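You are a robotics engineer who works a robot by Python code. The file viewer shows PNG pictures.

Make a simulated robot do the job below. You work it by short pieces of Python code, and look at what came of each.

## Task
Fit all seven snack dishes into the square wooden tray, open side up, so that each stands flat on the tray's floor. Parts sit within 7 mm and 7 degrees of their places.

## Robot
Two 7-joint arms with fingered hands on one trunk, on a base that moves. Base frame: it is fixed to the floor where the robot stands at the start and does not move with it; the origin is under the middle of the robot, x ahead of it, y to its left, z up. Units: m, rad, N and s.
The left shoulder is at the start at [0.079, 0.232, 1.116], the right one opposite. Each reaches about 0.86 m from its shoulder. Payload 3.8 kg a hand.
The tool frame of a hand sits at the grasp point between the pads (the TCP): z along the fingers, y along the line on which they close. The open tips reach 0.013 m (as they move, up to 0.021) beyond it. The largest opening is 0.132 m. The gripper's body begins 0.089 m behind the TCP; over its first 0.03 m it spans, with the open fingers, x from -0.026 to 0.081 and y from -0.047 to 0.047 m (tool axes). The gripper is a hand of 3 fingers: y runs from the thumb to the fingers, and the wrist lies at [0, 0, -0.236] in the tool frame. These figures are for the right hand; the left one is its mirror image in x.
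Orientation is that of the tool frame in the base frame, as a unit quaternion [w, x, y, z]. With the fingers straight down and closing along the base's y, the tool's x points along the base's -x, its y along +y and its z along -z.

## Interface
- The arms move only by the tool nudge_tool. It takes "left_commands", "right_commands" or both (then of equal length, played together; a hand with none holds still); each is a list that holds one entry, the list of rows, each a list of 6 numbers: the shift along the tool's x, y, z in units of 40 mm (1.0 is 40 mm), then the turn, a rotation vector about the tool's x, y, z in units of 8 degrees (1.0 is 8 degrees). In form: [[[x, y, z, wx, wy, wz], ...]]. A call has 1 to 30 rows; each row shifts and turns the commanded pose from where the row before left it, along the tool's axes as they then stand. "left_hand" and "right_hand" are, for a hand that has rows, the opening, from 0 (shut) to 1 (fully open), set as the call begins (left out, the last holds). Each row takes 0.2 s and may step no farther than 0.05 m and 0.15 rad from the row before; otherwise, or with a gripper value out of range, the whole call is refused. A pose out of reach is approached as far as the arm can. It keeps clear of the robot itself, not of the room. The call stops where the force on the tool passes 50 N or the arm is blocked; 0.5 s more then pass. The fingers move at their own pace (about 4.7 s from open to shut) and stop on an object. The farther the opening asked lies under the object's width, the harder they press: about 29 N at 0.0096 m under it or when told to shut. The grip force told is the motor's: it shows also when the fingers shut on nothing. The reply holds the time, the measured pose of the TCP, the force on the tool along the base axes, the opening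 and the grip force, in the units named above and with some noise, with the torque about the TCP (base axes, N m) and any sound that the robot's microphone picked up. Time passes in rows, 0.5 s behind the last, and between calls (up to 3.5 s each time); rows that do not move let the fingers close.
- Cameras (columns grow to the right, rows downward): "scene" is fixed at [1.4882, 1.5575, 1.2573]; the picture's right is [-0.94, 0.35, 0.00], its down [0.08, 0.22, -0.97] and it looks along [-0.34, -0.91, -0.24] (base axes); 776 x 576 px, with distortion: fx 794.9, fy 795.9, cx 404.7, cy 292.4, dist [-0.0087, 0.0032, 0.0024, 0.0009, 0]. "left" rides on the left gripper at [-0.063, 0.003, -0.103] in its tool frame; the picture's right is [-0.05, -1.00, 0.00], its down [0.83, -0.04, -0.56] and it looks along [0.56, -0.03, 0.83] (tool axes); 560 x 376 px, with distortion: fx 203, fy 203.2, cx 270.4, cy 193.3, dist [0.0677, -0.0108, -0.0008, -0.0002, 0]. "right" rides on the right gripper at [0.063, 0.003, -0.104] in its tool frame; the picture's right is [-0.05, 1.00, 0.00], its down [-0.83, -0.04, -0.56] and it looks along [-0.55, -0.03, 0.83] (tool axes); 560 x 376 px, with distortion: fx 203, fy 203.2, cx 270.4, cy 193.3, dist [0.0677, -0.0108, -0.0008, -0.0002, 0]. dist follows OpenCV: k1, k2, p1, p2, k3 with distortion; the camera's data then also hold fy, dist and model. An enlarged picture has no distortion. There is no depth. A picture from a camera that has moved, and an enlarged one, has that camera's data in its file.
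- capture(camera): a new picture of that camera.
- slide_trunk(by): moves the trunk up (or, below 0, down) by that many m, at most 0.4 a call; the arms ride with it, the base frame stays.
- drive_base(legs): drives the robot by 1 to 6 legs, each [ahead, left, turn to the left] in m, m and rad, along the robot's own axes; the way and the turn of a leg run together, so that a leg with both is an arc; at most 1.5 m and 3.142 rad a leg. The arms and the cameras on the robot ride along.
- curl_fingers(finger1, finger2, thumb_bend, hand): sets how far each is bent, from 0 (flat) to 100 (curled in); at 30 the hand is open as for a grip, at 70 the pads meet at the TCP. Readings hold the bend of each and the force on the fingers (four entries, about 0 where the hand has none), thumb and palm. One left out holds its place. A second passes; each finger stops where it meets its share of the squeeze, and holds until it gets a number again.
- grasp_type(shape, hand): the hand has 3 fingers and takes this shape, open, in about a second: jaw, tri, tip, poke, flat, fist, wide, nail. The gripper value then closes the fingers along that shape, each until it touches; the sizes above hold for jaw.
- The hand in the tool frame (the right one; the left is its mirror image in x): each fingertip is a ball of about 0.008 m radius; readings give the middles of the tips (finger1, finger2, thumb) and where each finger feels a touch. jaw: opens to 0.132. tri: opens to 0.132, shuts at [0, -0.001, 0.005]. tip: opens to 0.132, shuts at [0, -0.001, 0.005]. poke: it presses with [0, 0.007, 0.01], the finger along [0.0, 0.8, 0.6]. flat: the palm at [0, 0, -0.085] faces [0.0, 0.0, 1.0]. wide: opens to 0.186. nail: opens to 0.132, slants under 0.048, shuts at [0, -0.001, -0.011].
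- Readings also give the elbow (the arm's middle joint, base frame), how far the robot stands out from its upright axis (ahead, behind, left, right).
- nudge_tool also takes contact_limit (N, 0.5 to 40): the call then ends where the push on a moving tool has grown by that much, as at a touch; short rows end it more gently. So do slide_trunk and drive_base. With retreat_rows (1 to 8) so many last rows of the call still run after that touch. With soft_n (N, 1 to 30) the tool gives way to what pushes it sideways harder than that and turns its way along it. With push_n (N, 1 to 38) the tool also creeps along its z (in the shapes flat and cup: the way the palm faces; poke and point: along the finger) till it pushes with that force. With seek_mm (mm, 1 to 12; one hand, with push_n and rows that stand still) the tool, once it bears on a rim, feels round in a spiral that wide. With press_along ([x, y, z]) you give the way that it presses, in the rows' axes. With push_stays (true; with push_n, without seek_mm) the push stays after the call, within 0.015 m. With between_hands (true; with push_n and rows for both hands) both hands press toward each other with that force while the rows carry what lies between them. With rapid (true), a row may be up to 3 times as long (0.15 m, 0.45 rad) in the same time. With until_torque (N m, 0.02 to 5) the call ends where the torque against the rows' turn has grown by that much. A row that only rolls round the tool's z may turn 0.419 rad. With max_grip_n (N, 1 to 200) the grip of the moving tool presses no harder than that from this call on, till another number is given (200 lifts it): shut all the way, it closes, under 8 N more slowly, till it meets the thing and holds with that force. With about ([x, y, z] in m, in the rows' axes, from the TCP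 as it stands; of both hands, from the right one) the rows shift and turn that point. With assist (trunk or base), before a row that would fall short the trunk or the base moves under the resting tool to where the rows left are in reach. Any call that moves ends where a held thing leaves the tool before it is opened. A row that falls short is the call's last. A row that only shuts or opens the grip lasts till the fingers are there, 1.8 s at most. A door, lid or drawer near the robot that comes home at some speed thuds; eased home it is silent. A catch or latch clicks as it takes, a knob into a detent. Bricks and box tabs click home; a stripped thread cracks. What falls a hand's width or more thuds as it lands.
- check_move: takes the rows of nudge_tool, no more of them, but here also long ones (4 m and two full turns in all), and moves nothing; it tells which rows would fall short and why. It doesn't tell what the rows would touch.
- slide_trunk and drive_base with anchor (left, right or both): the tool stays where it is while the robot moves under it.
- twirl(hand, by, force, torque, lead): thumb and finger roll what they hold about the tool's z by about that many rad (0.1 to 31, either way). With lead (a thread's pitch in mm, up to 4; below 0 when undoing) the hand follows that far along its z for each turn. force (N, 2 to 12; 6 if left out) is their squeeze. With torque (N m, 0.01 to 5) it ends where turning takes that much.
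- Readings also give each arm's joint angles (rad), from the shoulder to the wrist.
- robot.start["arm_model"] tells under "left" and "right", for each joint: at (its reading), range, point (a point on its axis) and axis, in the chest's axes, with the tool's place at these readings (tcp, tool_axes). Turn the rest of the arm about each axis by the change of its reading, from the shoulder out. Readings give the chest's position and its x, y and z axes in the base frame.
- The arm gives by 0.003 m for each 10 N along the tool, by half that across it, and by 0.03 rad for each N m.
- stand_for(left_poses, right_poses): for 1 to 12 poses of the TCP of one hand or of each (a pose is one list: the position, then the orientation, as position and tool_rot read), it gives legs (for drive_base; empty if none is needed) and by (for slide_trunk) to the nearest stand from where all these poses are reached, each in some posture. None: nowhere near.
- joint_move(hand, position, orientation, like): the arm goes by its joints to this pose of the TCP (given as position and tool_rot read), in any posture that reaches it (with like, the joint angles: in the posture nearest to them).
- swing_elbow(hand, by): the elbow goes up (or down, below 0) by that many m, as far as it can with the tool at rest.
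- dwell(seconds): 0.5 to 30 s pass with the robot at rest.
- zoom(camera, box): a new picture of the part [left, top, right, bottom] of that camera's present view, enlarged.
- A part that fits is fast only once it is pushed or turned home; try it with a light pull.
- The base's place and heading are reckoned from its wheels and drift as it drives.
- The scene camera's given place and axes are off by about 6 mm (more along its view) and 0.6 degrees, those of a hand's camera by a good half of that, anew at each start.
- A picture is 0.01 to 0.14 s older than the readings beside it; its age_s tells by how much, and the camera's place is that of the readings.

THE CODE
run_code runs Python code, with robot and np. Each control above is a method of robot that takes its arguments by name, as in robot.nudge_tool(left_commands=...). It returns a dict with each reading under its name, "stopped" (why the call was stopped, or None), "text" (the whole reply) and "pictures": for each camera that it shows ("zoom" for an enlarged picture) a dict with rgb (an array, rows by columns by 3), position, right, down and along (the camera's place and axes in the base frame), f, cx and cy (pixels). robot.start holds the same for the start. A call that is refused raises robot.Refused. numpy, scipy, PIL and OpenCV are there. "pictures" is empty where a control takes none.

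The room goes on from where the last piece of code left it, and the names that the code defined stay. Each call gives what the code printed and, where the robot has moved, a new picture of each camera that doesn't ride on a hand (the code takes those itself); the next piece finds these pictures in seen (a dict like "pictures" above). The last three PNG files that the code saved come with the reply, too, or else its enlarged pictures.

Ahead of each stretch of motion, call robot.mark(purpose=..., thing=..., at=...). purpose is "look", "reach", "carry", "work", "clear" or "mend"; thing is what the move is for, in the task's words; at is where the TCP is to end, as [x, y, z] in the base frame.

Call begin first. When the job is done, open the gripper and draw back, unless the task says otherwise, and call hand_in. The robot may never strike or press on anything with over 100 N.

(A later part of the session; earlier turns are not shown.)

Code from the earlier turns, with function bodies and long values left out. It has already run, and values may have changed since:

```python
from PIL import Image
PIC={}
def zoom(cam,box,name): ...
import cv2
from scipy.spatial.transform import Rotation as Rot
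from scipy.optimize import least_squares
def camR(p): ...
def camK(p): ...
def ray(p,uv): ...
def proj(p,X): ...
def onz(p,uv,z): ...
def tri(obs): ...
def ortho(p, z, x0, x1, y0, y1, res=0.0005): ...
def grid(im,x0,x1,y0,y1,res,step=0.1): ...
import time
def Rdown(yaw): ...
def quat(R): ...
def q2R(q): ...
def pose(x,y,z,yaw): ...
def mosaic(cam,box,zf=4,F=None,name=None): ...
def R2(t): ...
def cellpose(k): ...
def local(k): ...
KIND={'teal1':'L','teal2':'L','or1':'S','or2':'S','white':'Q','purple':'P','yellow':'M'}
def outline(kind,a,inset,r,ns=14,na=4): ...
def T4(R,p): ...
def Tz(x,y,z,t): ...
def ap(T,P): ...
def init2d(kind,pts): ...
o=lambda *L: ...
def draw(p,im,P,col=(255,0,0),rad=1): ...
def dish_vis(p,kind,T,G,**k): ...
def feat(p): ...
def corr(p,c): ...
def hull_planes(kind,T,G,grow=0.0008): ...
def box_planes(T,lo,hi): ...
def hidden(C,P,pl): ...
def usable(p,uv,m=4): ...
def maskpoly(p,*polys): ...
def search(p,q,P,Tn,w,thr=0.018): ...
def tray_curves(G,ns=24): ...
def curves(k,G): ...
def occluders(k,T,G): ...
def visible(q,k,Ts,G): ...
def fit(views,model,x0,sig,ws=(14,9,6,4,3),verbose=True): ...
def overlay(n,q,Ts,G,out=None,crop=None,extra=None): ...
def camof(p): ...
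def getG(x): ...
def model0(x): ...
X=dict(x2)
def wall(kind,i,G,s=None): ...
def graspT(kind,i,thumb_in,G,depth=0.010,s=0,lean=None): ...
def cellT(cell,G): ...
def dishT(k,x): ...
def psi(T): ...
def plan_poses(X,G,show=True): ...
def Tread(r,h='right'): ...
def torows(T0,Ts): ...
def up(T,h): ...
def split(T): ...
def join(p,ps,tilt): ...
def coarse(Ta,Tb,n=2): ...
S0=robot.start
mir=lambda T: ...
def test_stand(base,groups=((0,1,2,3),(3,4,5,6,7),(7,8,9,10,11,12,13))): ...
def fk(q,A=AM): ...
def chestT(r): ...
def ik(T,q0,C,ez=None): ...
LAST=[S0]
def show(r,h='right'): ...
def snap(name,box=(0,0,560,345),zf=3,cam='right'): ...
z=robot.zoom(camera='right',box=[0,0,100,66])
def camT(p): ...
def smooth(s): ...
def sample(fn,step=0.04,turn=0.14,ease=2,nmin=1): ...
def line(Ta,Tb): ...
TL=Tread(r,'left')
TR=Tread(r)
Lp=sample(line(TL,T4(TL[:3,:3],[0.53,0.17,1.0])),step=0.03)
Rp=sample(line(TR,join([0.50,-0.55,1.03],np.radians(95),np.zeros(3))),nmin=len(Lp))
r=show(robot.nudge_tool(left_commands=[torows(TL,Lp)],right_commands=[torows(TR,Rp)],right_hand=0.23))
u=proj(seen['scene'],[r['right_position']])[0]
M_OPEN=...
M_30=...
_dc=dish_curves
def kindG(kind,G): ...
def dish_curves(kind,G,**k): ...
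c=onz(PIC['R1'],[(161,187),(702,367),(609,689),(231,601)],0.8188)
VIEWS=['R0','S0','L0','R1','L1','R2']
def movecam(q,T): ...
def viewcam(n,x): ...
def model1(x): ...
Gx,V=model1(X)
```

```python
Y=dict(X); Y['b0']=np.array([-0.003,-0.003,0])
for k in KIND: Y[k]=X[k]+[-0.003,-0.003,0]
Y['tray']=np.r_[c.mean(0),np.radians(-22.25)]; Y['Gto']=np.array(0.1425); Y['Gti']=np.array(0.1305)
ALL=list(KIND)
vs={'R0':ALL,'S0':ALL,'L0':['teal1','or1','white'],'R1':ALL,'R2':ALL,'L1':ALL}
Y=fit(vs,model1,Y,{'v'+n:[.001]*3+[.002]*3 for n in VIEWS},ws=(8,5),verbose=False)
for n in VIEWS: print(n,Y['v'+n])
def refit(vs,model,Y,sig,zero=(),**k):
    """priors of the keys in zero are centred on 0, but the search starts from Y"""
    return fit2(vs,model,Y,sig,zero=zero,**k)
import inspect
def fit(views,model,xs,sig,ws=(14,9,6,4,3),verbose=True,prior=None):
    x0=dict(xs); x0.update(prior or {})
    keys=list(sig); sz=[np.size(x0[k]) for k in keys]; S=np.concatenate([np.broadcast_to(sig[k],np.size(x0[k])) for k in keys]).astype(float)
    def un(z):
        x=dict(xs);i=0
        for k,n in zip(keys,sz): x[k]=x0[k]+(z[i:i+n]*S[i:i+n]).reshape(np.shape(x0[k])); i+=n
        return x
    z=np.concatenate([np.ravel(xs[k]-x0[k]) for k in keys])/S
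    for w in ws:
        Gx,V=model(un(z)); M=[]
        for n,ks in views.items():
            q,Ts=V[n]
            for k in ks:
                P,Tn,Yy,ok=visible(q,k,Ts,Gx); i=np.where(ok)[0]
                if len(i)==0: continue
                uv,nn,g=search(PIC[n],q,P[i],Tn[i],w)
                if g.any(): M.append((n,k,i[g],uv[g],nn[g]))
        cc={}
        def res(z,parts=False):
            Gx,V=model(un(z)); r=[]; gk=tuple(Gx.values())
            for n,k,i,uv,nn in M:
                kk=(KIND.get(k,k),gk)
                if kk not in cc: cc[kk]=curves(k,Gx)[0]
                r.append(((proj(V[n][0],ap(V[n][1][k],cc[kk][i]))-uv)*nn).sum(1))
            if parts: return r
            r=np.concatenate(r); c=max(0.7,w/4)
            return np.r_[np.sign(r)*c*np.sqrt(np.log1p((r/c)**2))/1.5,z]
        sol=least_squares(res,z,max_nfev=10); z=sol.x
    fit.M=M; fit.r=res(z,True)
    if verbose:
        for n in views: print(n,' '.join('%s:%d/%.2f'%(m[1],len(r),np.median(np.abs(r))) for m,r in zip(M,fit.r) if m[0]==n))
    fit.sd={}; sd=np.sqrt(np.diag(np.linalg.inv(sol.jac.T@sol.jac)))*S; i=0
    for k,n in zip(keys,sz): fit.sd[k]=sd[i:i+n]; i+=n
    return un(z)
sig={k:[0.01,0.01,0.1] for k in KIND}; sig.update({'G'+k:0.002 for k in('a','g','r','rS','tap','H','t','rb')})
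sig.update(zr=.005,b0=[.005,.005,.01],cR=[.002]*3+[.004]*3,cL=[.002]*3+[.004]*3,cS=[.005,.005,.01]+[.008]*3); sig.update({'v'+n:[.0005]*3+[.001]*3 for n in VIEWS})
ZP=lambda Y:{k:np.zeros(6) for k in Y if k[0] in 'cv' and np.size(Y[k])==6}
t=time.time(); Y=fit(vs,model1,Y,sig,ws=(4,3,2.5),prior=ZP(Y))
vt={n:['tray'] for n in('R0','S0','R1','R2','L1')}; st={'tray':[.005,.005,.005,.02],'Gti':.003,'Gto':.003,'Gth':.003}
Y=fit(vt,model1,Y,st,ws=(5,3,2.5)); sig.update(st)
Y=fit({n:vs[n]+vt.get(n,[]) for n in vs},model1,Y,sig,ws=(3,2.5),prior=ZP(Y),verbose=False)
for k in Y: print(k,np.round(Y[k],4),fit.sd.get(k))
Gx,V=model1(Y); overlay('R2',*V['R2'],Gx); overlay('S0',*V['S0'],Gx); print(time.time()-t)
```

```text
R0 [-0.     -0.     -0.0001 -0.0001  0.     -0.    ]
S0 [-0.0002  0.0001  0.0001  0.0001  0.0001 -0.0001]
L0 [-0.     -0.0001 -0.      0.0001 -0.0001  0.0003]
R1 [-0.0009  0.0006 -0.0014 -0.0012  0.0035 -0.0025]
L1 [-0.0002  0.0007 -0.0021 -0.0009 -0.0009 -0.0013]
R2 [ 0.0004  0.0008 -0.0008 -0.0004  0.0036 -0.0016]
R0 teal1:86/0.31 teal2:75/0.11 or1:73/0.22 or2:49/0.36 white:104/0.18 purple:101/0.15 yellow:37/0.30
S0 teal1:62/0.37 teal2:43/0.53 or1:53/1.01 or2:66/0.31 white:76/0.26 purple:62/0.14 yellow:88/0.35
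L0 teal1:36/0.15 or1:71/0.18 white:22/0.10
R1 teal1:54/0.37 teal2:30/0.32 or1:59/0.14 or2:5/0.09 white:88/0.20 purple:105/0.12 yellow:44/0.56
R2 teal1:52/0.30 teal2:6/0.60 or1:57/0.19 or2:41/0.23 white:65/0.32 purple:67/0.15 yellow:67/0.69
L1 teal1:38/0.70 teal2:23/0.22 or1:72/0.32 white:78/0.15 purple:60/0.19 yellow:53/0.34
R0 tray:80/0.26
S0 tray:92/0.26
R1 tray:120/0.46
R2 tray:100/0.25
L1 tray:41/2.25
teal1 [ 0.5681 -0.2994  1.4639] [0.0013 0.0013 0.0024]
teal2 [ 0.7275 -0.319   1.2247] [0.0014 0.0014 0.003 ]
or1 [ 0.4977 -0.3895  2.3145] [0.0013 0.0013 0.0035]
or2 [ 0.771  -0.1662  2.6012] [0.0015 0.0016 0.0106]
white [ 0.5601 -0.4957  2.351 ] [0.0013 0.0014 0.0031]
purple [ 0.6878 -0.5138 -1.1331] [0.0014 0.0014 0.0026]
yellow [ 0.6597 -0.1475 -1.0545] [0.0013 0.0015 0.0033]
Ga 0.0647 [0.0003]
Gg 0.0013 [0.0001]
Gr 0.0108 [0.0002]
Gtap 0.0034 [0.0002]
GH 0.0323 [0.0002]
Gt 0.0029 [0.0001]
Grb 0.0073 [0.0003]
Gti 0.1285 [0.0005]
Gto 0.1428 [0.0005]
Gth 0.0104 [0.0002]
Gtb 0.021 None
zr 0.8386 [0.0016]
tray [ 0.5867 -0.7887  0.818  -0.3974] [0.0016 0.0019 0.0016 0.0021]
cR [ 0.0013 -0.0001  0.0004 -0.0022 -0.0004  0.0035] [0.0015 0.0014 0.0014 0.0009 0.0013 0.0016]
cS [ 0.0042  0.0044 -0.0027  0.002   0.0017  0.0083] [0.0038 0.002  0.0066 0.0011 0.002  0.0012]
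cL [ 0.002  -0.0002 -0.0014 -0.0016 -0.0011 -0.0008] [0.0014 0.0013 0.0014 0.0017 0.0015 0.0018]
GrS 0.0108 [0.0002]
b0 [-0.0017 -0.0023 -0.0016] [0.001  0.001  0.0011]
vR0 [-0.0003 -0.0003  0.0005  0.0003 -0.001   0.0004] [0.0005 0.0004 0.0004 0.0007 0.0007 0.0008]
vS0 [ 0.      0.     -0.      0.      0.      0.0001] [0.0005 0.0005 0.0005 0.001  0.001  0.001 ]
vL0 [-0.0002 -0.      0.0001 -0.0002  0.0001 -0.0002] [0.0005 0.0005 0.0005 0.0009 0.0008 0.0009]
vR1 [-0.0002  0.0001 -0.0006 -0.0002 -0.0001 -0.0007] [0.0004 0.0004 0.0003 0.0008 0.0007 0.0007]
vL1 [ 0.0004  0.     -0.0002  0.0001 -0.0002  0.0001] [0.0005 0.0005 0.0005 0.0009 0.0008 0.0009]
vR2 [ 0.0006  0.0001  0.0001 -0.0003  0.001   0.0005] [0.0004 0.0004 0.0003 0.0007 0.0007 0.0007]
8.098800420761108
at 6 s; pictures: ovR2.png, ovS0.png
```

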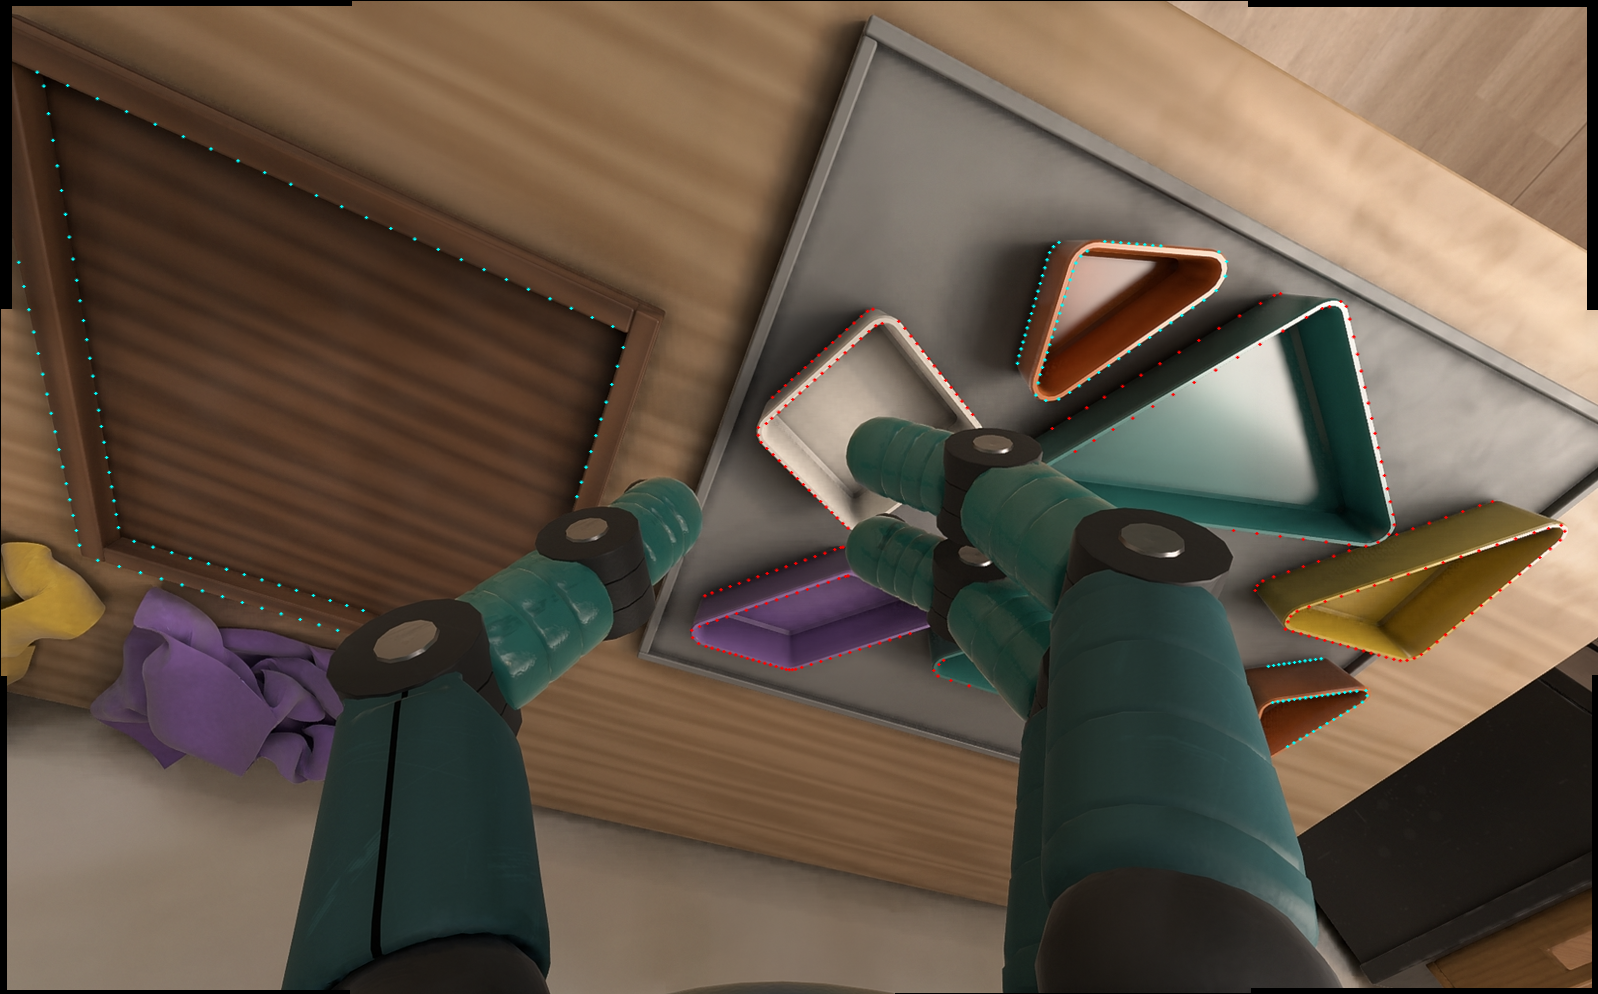

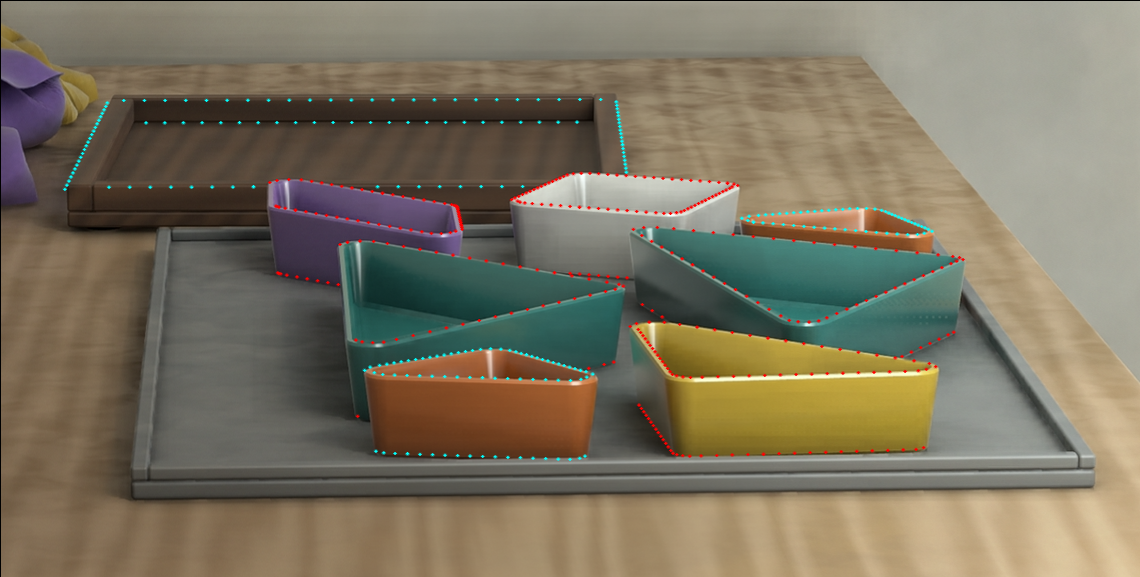

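```python
def orthoT(p,q,T,half,res=0.0003,c=(0,0),z=0):
    xs=np.arange(c[0]+half,c[0]-half,-res); ys=np.arange(c[1]+half,c[1]-half,-res)
    A,B=np.meshgrid(xs,ys,indexing='ij'); P=ap(T,np.c_[A.ravel(),B.ravel(),np.full(A.size,z)])
    uv=proj(q,P); uv[((P-q['position'])@q['along'])<0.01]=-10
    uv=uv.astype(np.float32).reshape(len(xs),len(ys),2)
    return cv2.remap(p['rgb'],uv[...,0],uv[...,1],cv2.INTER_CUBIC)
Tt=Tz(0.5862,-0.7887,0.8195,np.radians(-22.25))
for n in('R1','R2'):
    im=(orthoT(PIC[n],V[n][0],Tt,0.159)*1.9).clip(0,255).astype(np.uint8)
    for h in(0.129,0.142):
        for s in np.linspace(-h,h,9):
            for a,b in((h,s),(-h,s),(s,h),(s,-h)): cv2.circle(im,(int(round((0.159-b)/0.0003)),int(round((0.159-a)/0.0003))),1,(0,255,255),-1)
    Image.fromarray(im).save('t'+n+'.png')
im=PIC['S0']['rgb'][80:240,50:650]; Image.fromarray((im*1.8).clip(0,255).astype(np.uint8)).resize((1800,480),Image.BICUBIC).save('tS.png')
```

```text
at 6 s; pictures: tR1.png, tR2.png, tS.png
```

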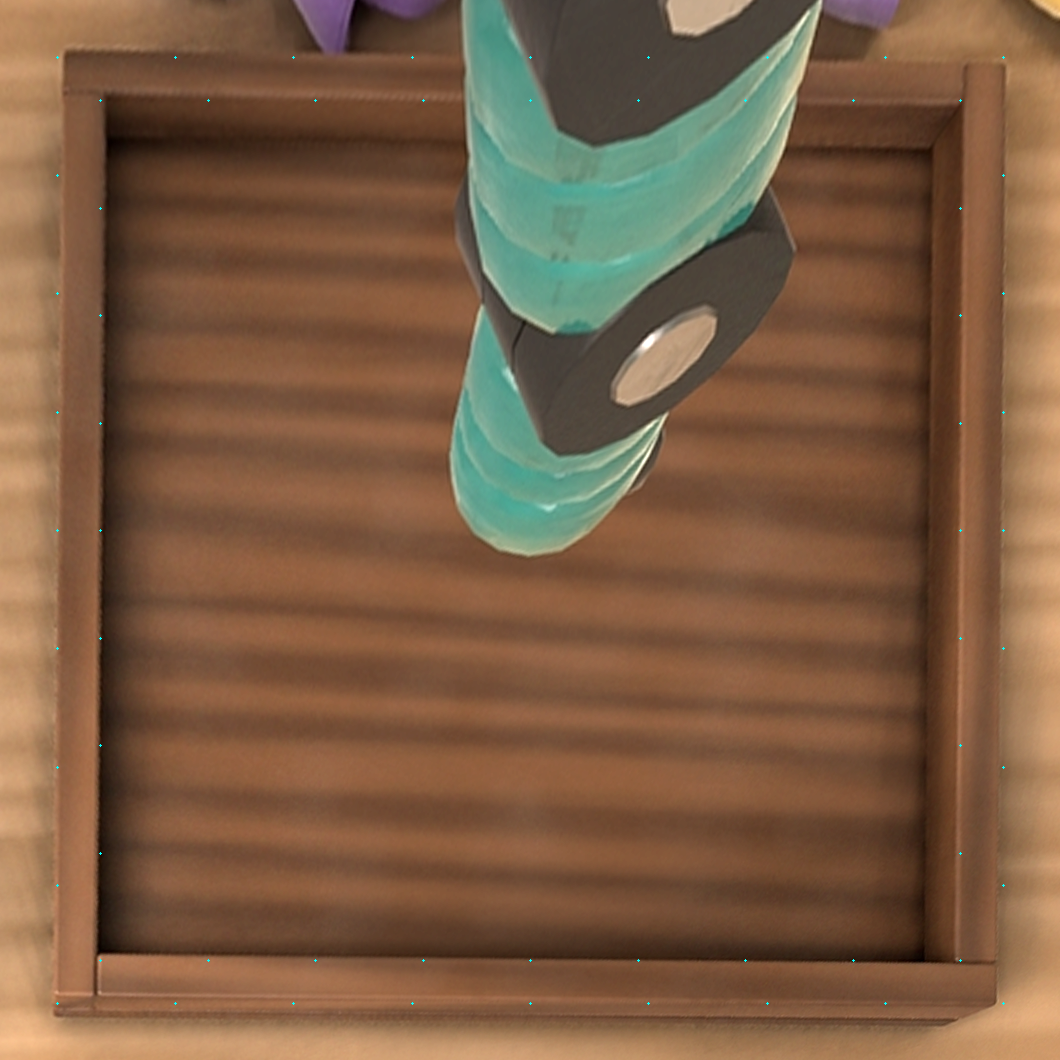

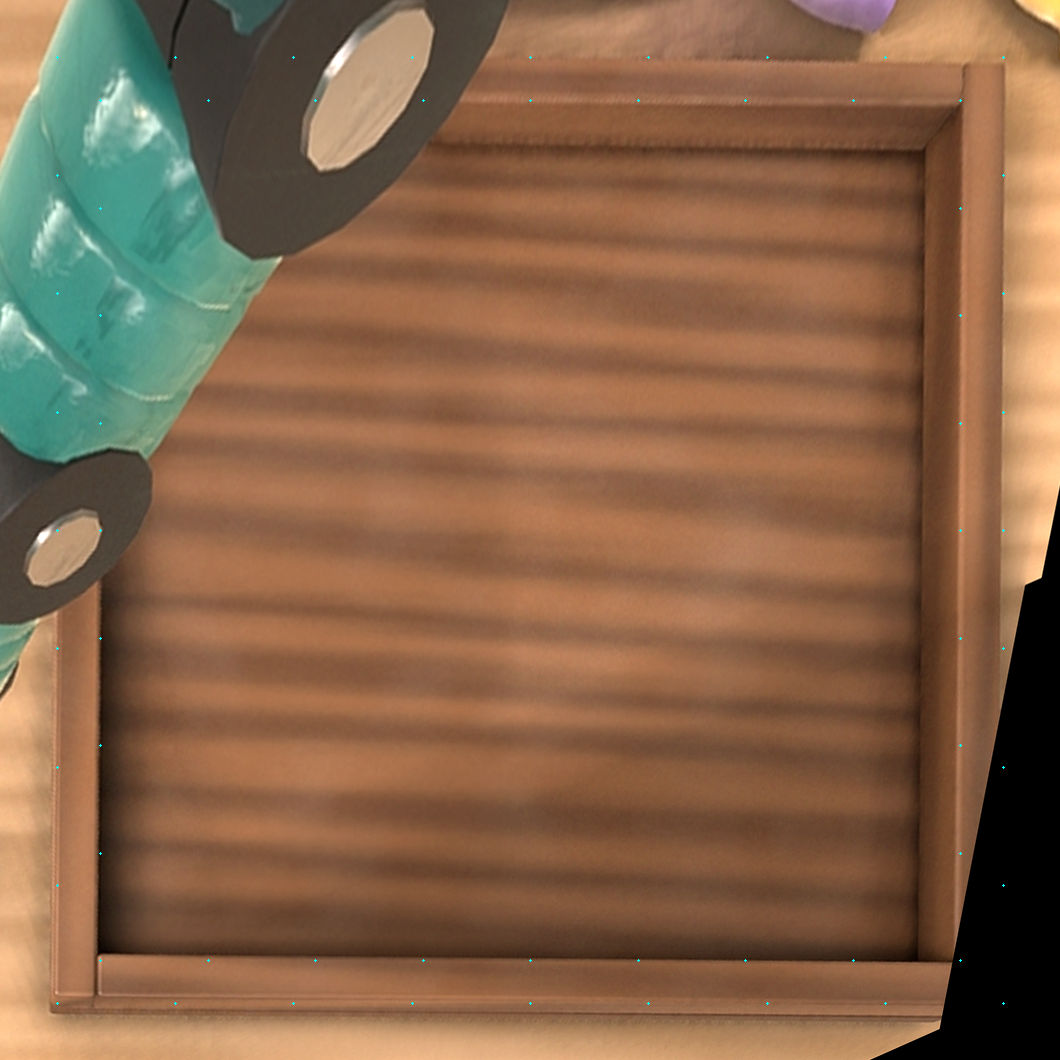

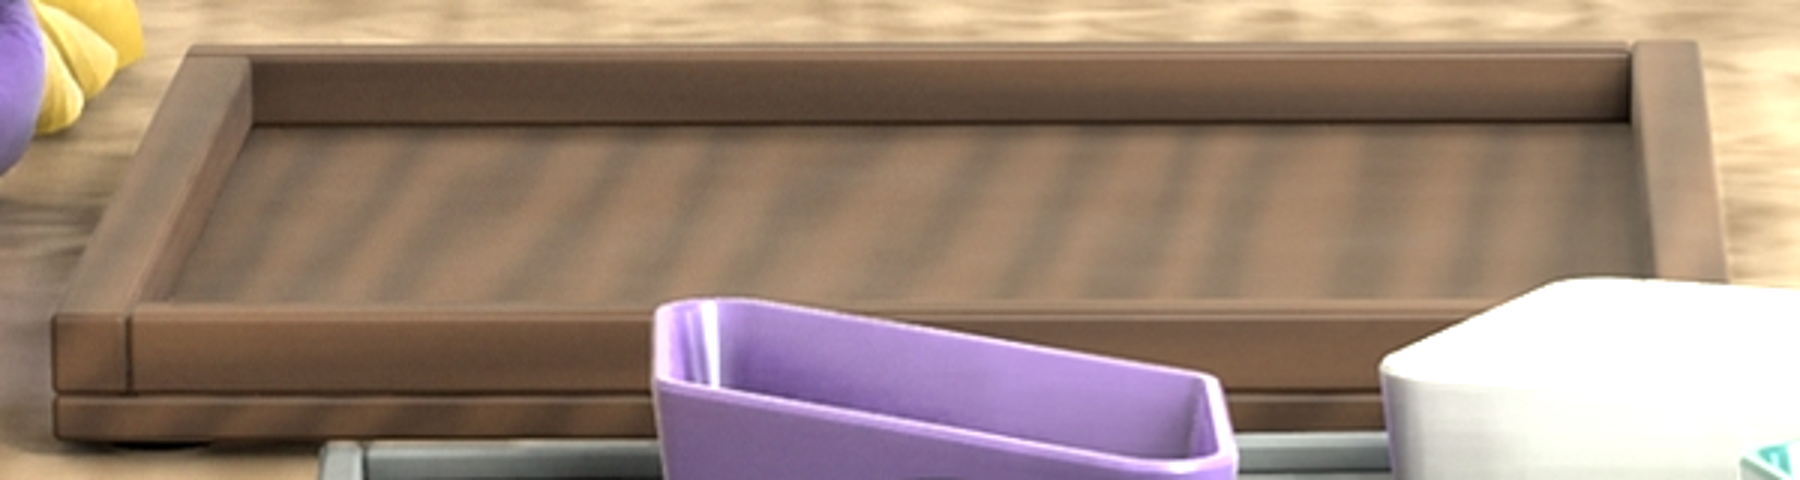

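```python
Y['tray']=np.array([0.5863,-0.7887,0.8195,np.radians(-22.85)]); Y['Gti']=np.array(0.129); Y['Gto']=np.array(0.1413); Y['Gth']=np.array(0.0125)
Y=fit(vt,model1,Y,st,ws=(2.5,2))
Y=fit({n:vs[n]+vt.get(n,[]) for n in vs},model1,Y,sig,ws=(3,2.5),prior=ZP(Y))
for k in Y:
    if k[0]!='v': print(k,np.round(Y[k],4),fit.sd.get(k))
G=getG(Y)
Tg=dishT('teal2',Y)@graspT('L',0,False,G,depth=0.008); Th=up(Tg,0.085)
C=chestT(LAST[0]); q0=np.array(LAST[0]['right_joint angles'])
for ez in (1.12,1.16,1.2,1.24):
    q1,e,el=ik(Th,np.array([2.0,0.8,-1.6,1.2,-1.2,1.4,1.0]),C,ez); print(ez,q1,e,el)
    for s in (0.2,0.4,0.6,0.8):
        F=C@fk(q0*(1-s)+q1*s)[0]; print('    ',F[:3,3],F[:3,2],round(psi(F)))
```

```text
R0 tray:85/0.43
S0 tray:103/0.36
R1 tray:119/0.27
R2 tray:100/0.15
L1 tray:46/0.85
R0 teal1:87/0.32 teal2:80/0.18 or1:73/0.26 or2:48/0.46 white:104/0.14 purple:101/0.21 yellow:37/0.40 tray:85/0.24
S0 teal1:62/0.39 teal2:43/0.51 or1:54/0.82 or2:65/0.52 white:76/0.22 purple:64/0.40 yellow:86/0.30 tray:109/0.32
L0 teal1:36/0.16 or1:71/0.16 white:22/0.10
R1 teal1:57/0.20 teal2:30/0.25 or1:59/0.12 or2:5/0.24 white:88/0.27 purple:105/0.10 yellow:44/0.83 tray:120/0.21
R2 teal1:52/0.28 teal2:6/0.58 or1:57/0.18 or2:41/0.25 white:65/0.36 purple:67/0.21 yellow:67/0.70 tray:100/0.14
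L1 teal1:38/0.54 teal2:23/0.19 or1:72/0.25 white:79/0.11 purple:63/0.30 yellow:53/0.38 tray:46/0.45
teal1 [ 0.5683 -0.2994  1.4629] [0.0013 0.0013 0.0024]
teal2 [ 0.7279 -0.3192  1.224 ] [0.0014 0.0014 0.0029]
or1 [ 0.4977 -0.3894  2.3137] [0.0013 0.0013 0.0035]
or2 [ 0.7714 -0.1666  2.5996] [0.0015 0.0016 0.0109]
white [ 0.5601 -0.496   2.35  ] [0.0013 0.0014 0.0031]
purple [ 0.688  -0.5143 -1.1335] [0.0014 0.0014 0.0026]
yellow [ 0.6601 -0.1473 -1.0551] [0.0013 0.0015 0.0033]
Ga 0.0648 [0.0003]
Gg 0.0013 [0.0001]
Gr 0.0108 [0.0001]
Gtap 0.0033 [0.0002]
GH 0.0322 [0.0002]
Gt 0.0028 [0.0001]
Grb 0.0075 [0.0003]
Gti 0.1289 [0.0005]
Gto 0.1415 [0.0005]
Gth 0.0123 [0.0003]
Gtb 0.021 None
zr 0.8383 [0.0016]
tray [ 0.5861 -0.7893  0.8198 -0.3986] [0.0016 0.0019 0.0016 0.0021]
cR [ 0.0014 -0.      0.     -0.0018 -0.0018  0.0039] [0.0015 0.0014 0.0014 0.0009 0.0013 0.0016]
cS [0.0056 0.0056 0.0009 0.0025 0.0007 0.0091] [0.0038 0.002  0.0066 0.0011 0.002  0.0012]
cL [ 0.0019 -0.0005 -0.0016 -0.0016 -0.001  -0.0003] [0.0014 0.0013 0.0014 0.0016 0.0015 0.0018]
GrS 0.0108 [0.0002]
b0 [-0.0017 -0.0015 -0.0022] [0.001 0.001 0.001]
1.12 [ 1.889   0.8666 -1.1757  1.2195 -1.4691  1.7243  1.1316] 1.481618492050479e-05 [ 0.5554 -0.5262  1.1224]
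     [ 0.5406 -0.5881  1.0011] [ 0.049   0.22   -0.9743] 95
     [ 0.5979 -0.5705  0.9471] [ 0.0224  0.4133 -0.9103] 104
     [ 0.6629 -0.4938  0.9035] [-0.0861  0.4814 -0.8723] 122
     [ 0.7163 -0.3968  0.8909] [-0.1782  0.3525 -0.9187] 142
1.16 [ 2.0388  0.9012 -1.4649  1.2222 -1.2784  1.5782  1.1027] 7.4398932369519966e-06 [ 0.5517 -0.5243  1.1608]
     [ 0.5411 -0.5755  0.9956] [ 0.025   0.2592 -0.9655] 96
     [ 0.5999 -0.5433  0.9419] [-0.0203  0.471  -0.8819] 107
     [ 0.6611 -0.4577  0.9013] [-0.1415  0.527  -0.838 ] 126
     [ 0.7094 -0.3684  0.8884] [-0.2211  0.3719 -0.9016] 145
1.2 [ 2.2008  0.8944 -1.7705  1.2217 -1.0749  1.4352  1.0432] 4.717202530292041e-06 [ 0.5469 -0.5125  1.1989]
     [ 0.5405 -0.5625  0.9892] [-0.002   0.3072 -0.9516] 97
     [ 0.5996 -0.5129  0.9351] [-0.0734  0.5403 -0.8383] 110
     [ 0.6547 -0.416   0.8965] [-0.2149  0.5796 -0.7861] 130
     [ 0.6976 -0.3358  0.8815] [-0.2803  0.3935 -0.8755] 148
1.24 [ 2.366   0.8372 -2.0988  1.2177 -0.8294  1.2949  0.941 ] 3.0243224350708924e-05 [ 0.5407 -0.4887  1.2361]
     [ 0.538  -0.5478  0.9815] [-0.0373  0.3697 -0.9284] 99
     [ 0.5949 -0.4765  0.9271] [-0.1472  0.6251 -0.7666] 114
     [ 0.6396 -0.3655  0.8899] [-0.3192  0.6372 -0.7015] 136
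     [ 0.6772 -0.2974  0.8692] [-0.3662  0.4156 -0.8326] 152
at 6 s; pictures: none, as the robot has not moved
```

```python
Th=up(Tg,0.11); q1,e,el=ik(Th,np.array([2.0,0.8,-1.6,1.2,-1.2,1.4,1.0]),C,1.19); print(q1)
robot.mark(purpose='reach',thing='large teal snack dish',at=[float(v) for v in Tg[:3,3]])
r=show(robot.joint_move(hand='right',position=[float(v) for v in Th[:3,3]],orientation=[float(v) for v in quat(Th[:3,:3])],like=[float(v) for v in q1]))
print(Th[:3,3],psi(Th),np.degrees(split(Th)[1]))
snap('R3'); maskpoly(PIC['R3'],*M_30); print(np.linalg.inv(Tread(LAST[0]))@camT(PIC['R3']))
VIEWS.append('R3'); Y['vR3']=np.zeros(6); Gx,V=model1(Y); overlay('R3',*V['R3'],Gx,out='R3.png')
```

```text
[ 2.1508  0.9077 -1.596   1.2048 -1.1682  1.5561  1.0733]
t 11.7 stopped: None | p [ 0.7658 -0.3327  0.9448] psi 159.88 tilt [-6.   -0.42] | F [0.3, 0.2, 0.5] M [0.0, 0.0, 0.0] | w 0.0303 grip 0.2 [0.0, 0.1, 0.1, 0.0, 0.0, 0.0] | q [2.136, 0.913, -1.573, 1.208, -1.18, 1.564, 1.079] chest [0.2057, -0.1764, 1.0985]
[ 0.7651 -0.3327  0.945 ] 160.12866020360056 [-5.8736  0.     -0.    ]
[[-0.0512 -0.8317 -0.553   0.0634]
 [ 0.9987 -0.0415 -0.0299  0.0042]
 [ 0.002  -0.5538  0.8327 -0.105 ]
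 [ 0.      0.      0.      1.    ]]
at 12 s; pictures: scene, R3.png
```

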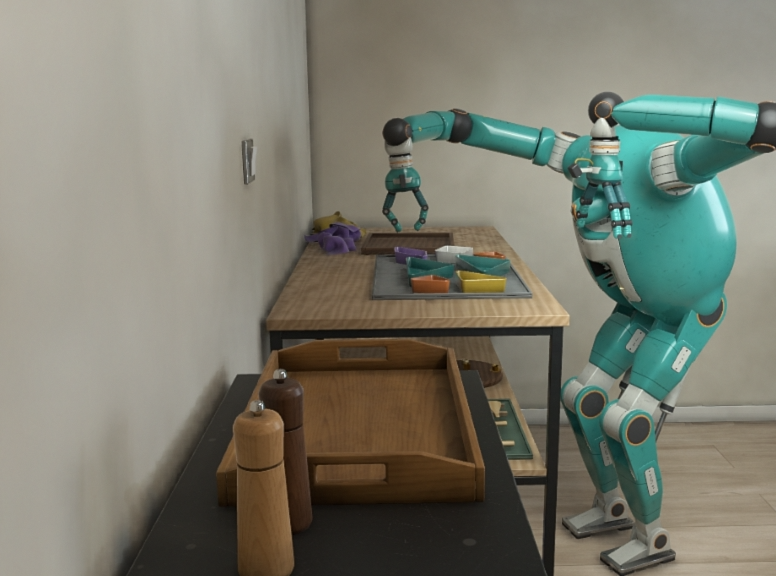

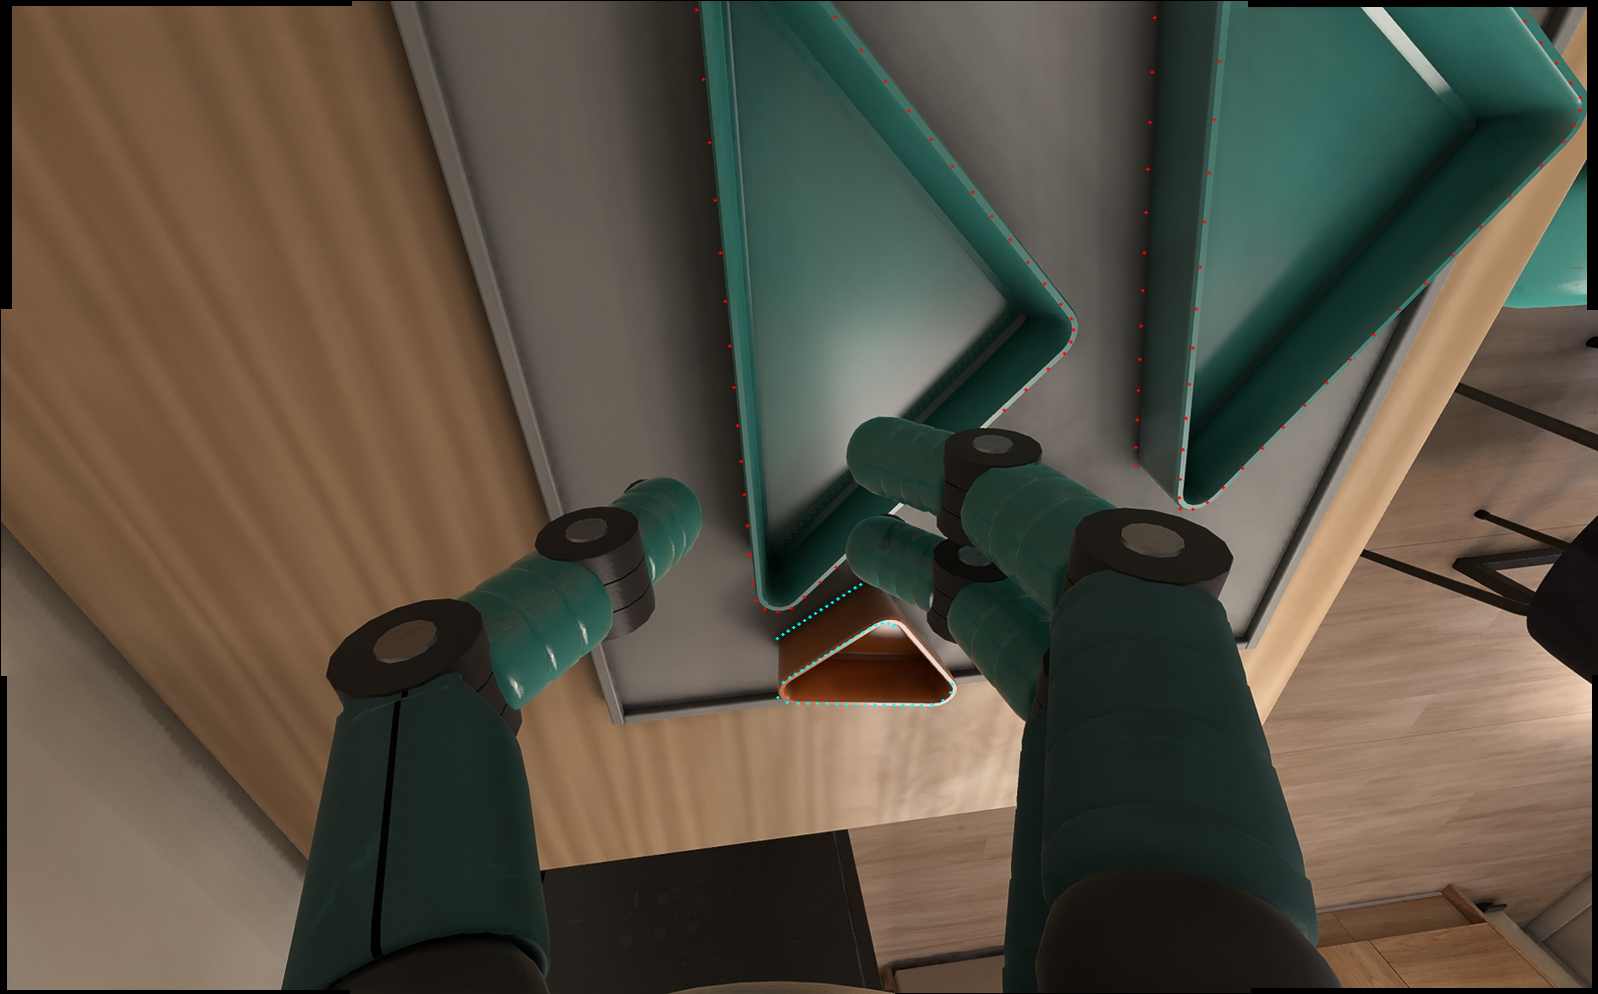

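```python
vs['R3']=['teal1','teal2','or2']; sig['vR3']=[.0005]*3+[.001]*3
Y=fit({'R3':vs['R3']},model1,Y,{'vR3':[.001]*3+[.003]*3},ws=(7,4))
Y=fit({n:vs[n]+vt.get(n,[]) for n in vs},model1,Y,sig,ws=(3,2.5),prior=ZP(Y),verbose=False)
for k in ('teal2','zr','cR','vR3','Ga','Gg','GH','Gtap','Gti','tray'): print(k,np.round(Y[k],4),fit.sd.get(k))
G=getG(Y); CMD=[Th]
def go(Ts,hand=None,check=True,**k):
    rows=torows(CMD[0],Ts)
    if check:
        c=robot.check_move(right_commands=[rows])['text'].split('\n')[0]
        if 'every row' not in c: raise RuntimeError(c)
    if hand is not None: k['right_hand']=hand
    r=show(robot.nudge_tool(right_commands=[rows],**k))
    d=np.linalg.inv(Ts[-1])@Tread(r); print('    rows',len(rows),'off aim mm',((Tread(r)[:3,3]-Ts[-1][:3,3])*1000).round(1),'deg',np.degrees(Rot.from_matrix(d[:3,:3]).as_rotvec()).round(2))
    CMD[0]=Ts[-1] if r['stopped'] is None else Tread(r)
    return r
Tg=dishT('teal2',Y)@graspT('L',0,False,G,depth=0.0085)
robot.mark(purpose='reach',thing='large teal snack dish',at=[float(v) for v in Tg[:3,3]])
r=go(sample(line(CMD[0],Tg),step=0.025),hand=0.16)
snap('R4'); maskpoly(PIC['R4'],*M_30); VIEWS.append('R4'); Y['vR4']=np.zeros(6); Gx,V=model1(Y); overlay('R4',*V['R4'],Gx,out='R4.png',extra=ap(Tread(r),r['right_fingertips']))
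def side(name='sh',w=130):
    u=proj(seen['scene'],[LAST[0]['right_position']])[0]; p=robot.zoom(camera='scene',box=[u[0]-w/2,u[1]-w*.45,u[0]+w/2,u[1]+w*.29])['pictures']['zoom']; PIC[name]=p; Image.fromarray(p['rgb']).save(name+'.png')
side()
```

```text
R3 teal1:49/0.41 teal2:40/0.42 or2:54/1.91
teal2 [ 0.7277 -0.319   1.2246] [0.0009 0.0008 0.0024]
zr 0.8372 [0.0015]
cR [ 0.0011 -0.0007 -0.0008 -0.0016 -0.0025  0.0037] [0.001  0.001  0.0011 0.0008 0.0012 0.0015]
vR3 [-0.      0.0003 -0.0006 -0.0006 -0.0004  0.0006] [0.0005 0.0004 0.0004 0.0009 0.0009 0.0008]
Ga 0.0649 [0.0002]
Gg 0.0014 [0.0001]
GH 0.0323 [0.0002]
Gtap 0.0032 [0.0002]
Gti 0.1296 [0.0004]
tray [ 0.5856 -0.791   0.8186 -0.3985] [0.0012 0.0016 0.0016 0.002 ]
t 13.5 stopped: None | p [ 0.7653 -0.3311  0.8331] psi 159.87 tilt [-5.47 -0.18] | F [0.1, -0.9, -0.8] M [0.01, 0.0, -0.01] | w 0.0215 grip 0.1 [0.0, 0.1, 0.0, 0.0, 0.0, 0.1] | q [1.965, 0.864, -1.609, 1.234, -1.278, 1.374, 1.093] chest [0.2058, -0.1764, 1.0985]
    {"right joints allow a turn about the tool's z of": [1.92, -4.014]}
    rows 7 off aim mm [ 0.2  1.3 -0.3] deg [ 0.15 -0.21  0.29]
at 13 s; pictures: scene, R4.png, sh.png
```

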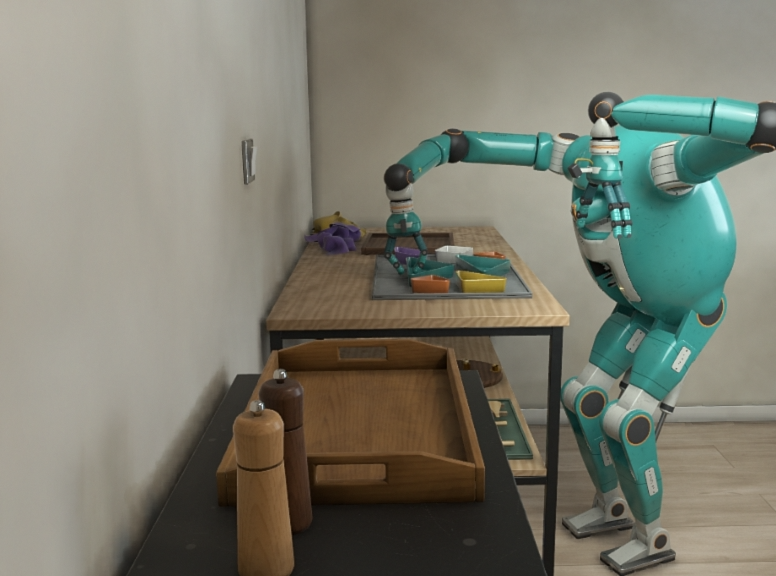

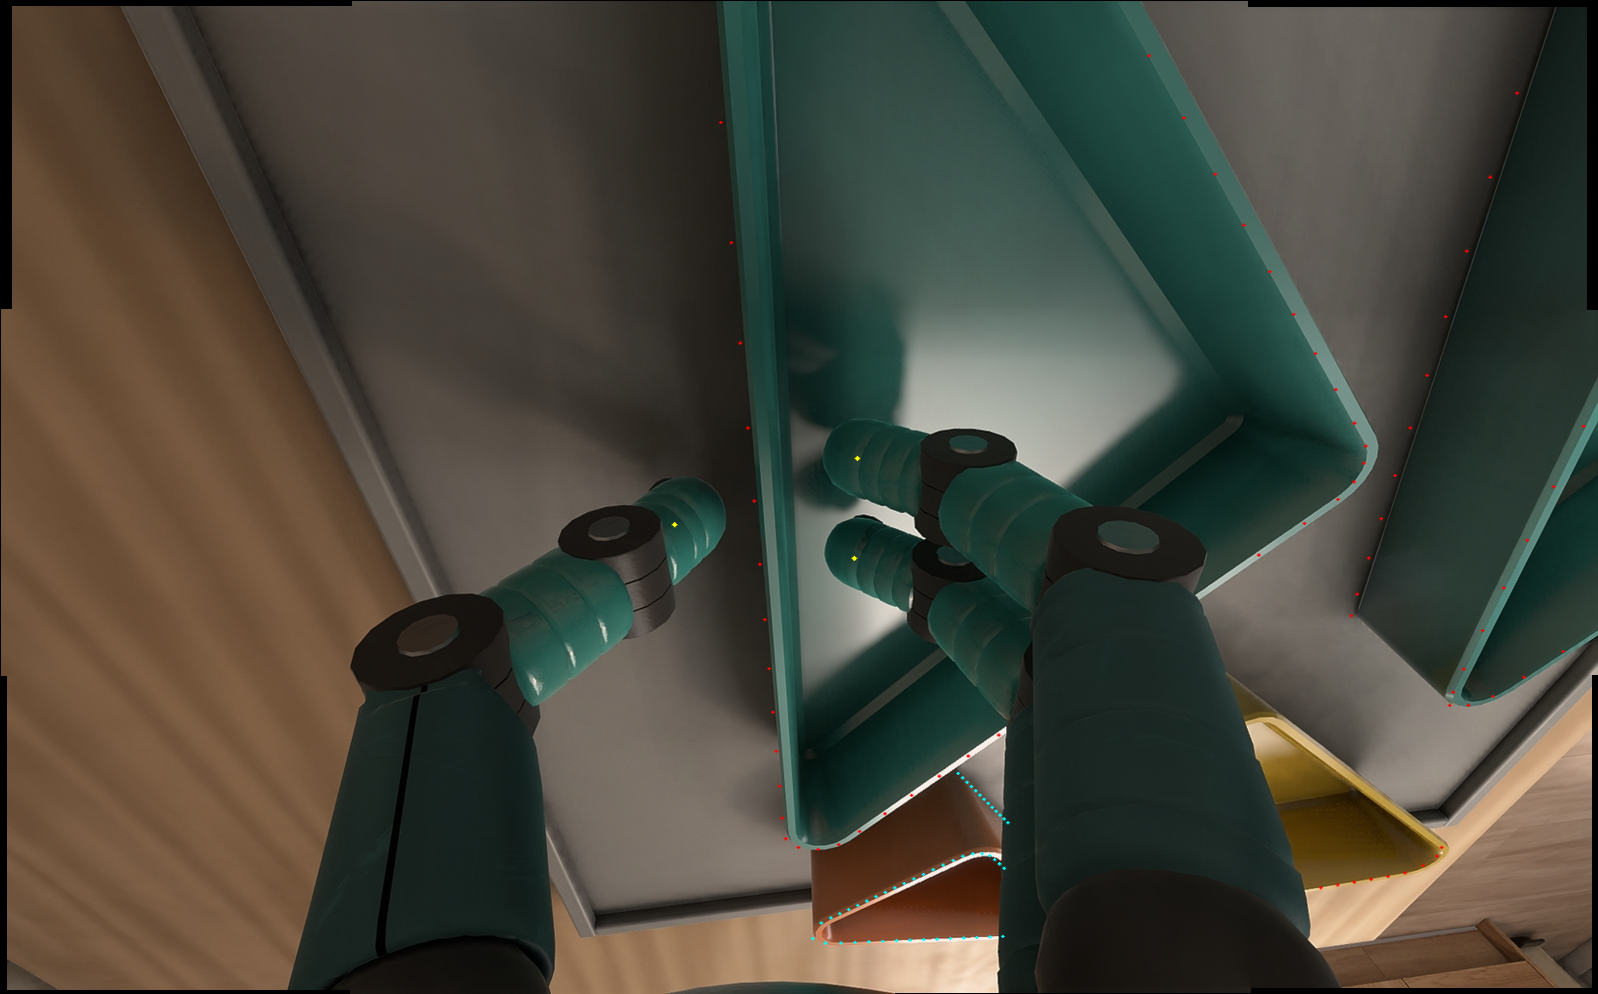

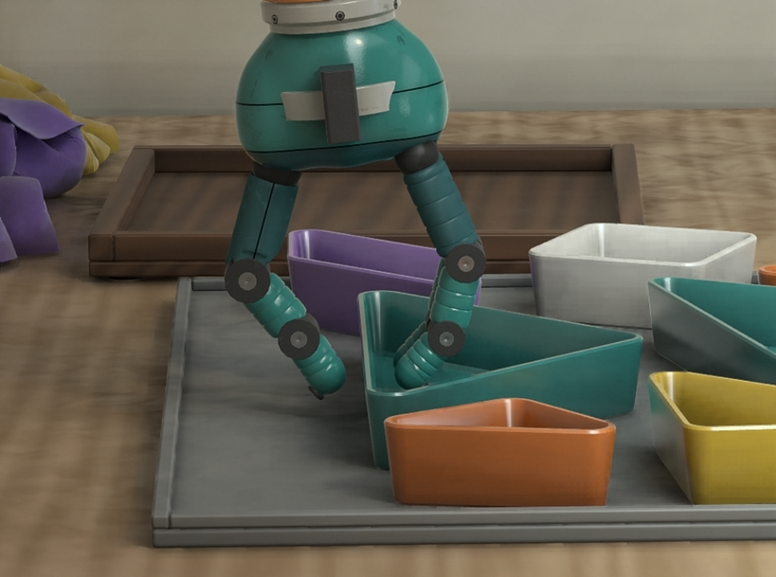

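```python
M_21=[[(695,470),(735,515),(685,615),(548,715),(562,994),(280,994),(345,660),(410,590),(490,582),(552,530),(610,498),(655,472)],[(860,412),(1020,425),(1090,500),(1190,512),(1215,560),(1315,920),(1345,994),(995,994),(1000,720),(900,630),(818,565),(830,510),(816,450)]]
PIC['R4'].pop('ok'); maskpoly(PIC['R4'],*M_21)
vs['R4']=['teal1','teal2','or2','yellow']; sig['vR4']=[.0005]*3+[.001]*3
Y['vR4']=np.array([-0.0015,0,0,0,0,0])
Y=fit({'R4':vs['R4']},model1,Y,{'vR4':[.002]*3+[.003]*3},ws=(7,4,3)); print(Y['vR4'])
sig['cR']=[.003]*3+[.005]*3;sig['cL']=[.003]*3+[.005]*3
Y=fit({n:vs[n]+vt.get(n,[]) for n in vs},model1,Y,sig,ws=(3,3,2.5),prior=ZP(Y))
for k in ('teal2','zr','cR','cS','vR1','vR2','vR3','vR4','Ga','Gg','GH','Gtap','Gti','tray'): print(k,np.round(Y[k],4),fit.sd.get(k))
Gx,V=model1(Y); tips=ap(Tread(r),r['right_fingertips'])
overlay('R4',*V['R4'],Gx,out='R4.png',extra=tips,crop=(500,300,1500,994))
PIC['S4']=PIC['sh']; overlay('S4',viewcam('S4',Y),V['R4'][1],Gx,extra=tips,out='sh.png')
print(ap(np.linalg.inv(dishT('teal2',Y)),tips))
```

```text
R4 teal1:22/1.31 teal2:37/0.15 or2:42/0.25 yellow:11/0.28
[-0.0017  0.0005  0.001  -0.0005  0.0017  0.0002]
R0 teal1:87/0.36 teal2:80/0.16 or1:73/0.22 or2:49/0.45 white:104/0.16 purple:101/0.19 yellow:37/0.30 tray:85/0.27
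S0 teal1:62/0.37 teal2:43/0.55 or1:54/0.84 or2:65/0.58 white:76/0.29 purple:66/0.43 yellow:86/0.27 tray:109/0.31
L0 teal1:36/0.16 or1:71/0.20 white:22/0.10
R1 teal1:56/0.23 teal2:30/0.28 or1:59/0.13 or2:5/0.25 white:88/0.24 purple:105/0.12 yellow:43/0.79 tray:120/0.18
R2 teal1:52/0.21 teal2:6/0.45 or1:57/0.19 or2:41/0.21 white:65/0.43 purple:67/0.21 yellow:67/0.53 tray:100/0.15
L1 teal1:38/0.75 teal2:23/0.15 or1:72/0.23 white:80/0.13 purple:64/0.35 yellow:53/0.37 tray:46/0.46
R3 teal1:48/0.23 teal2:40/0.85 or2:41/0.35
R4 teal1:22/0.84 teal2:37/0.15 or2:42/0.24 yellow:11/0.38
teal2 [ 0.7272 -0.3197  1.2243] [0.0008 0.0008 0.0023]
zr 0.8377 [0.0018]
cR [ 0.0005 -0.001  -0.0012 -0.0017 -0.0023  0.0042] [0.0009 0.0013 0.0015 0.0007 0.0013 0.0017]
cS [ 0.0052  0.0058 -0.0033  0.0024  0.0008  0.0095] [0.0038 0.002  0.005  0.0011 0.0021 0.0012]
vR1 [-0.0003  0.     -0.0005  0.0001 -0.0003 -0.0011] [0.0004 0.0004 0.0003 0.0007 0.0006 0.0006]
vR2 [ 0.0006 -0.0001  0.0004  0.      0.0009  0.0002] [0.0004 0.0003 0.0003 0.0007 0.0006 0.0006]
vR3 [ 0.0006  0.0001 -0.0008 -0.0004  0.      0.0006] [0.0004 0.0004 0.0003 0.0009 0.0008 0.0008]
vR4 [-0.0007  0.0002  0.0003 -0.0003  0.0002  0.    ] [0.0004 0.0004 0.0004 0.0008 0.0008 0.0008]
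Ga 0.065 [0.0002]
Gg 0.0014 [0.0001]
GH 0.0324 [0.0002]
Gtap 0.0033 [0.0001]
Gti 0.1294 [0.0003]
tray [ 0.585  -0.7913  0.8191 -0.3989] [0.0013 0.0014 0.0018 0.0022]
[[-0.0093 -0.0213 -0.0078]
 [ 0.0145 -0.0214 -0.0081]
 [ 0.0026 -0.0586 -0.0098]]
at 13 s; pictures: R4.png, sh.png
```

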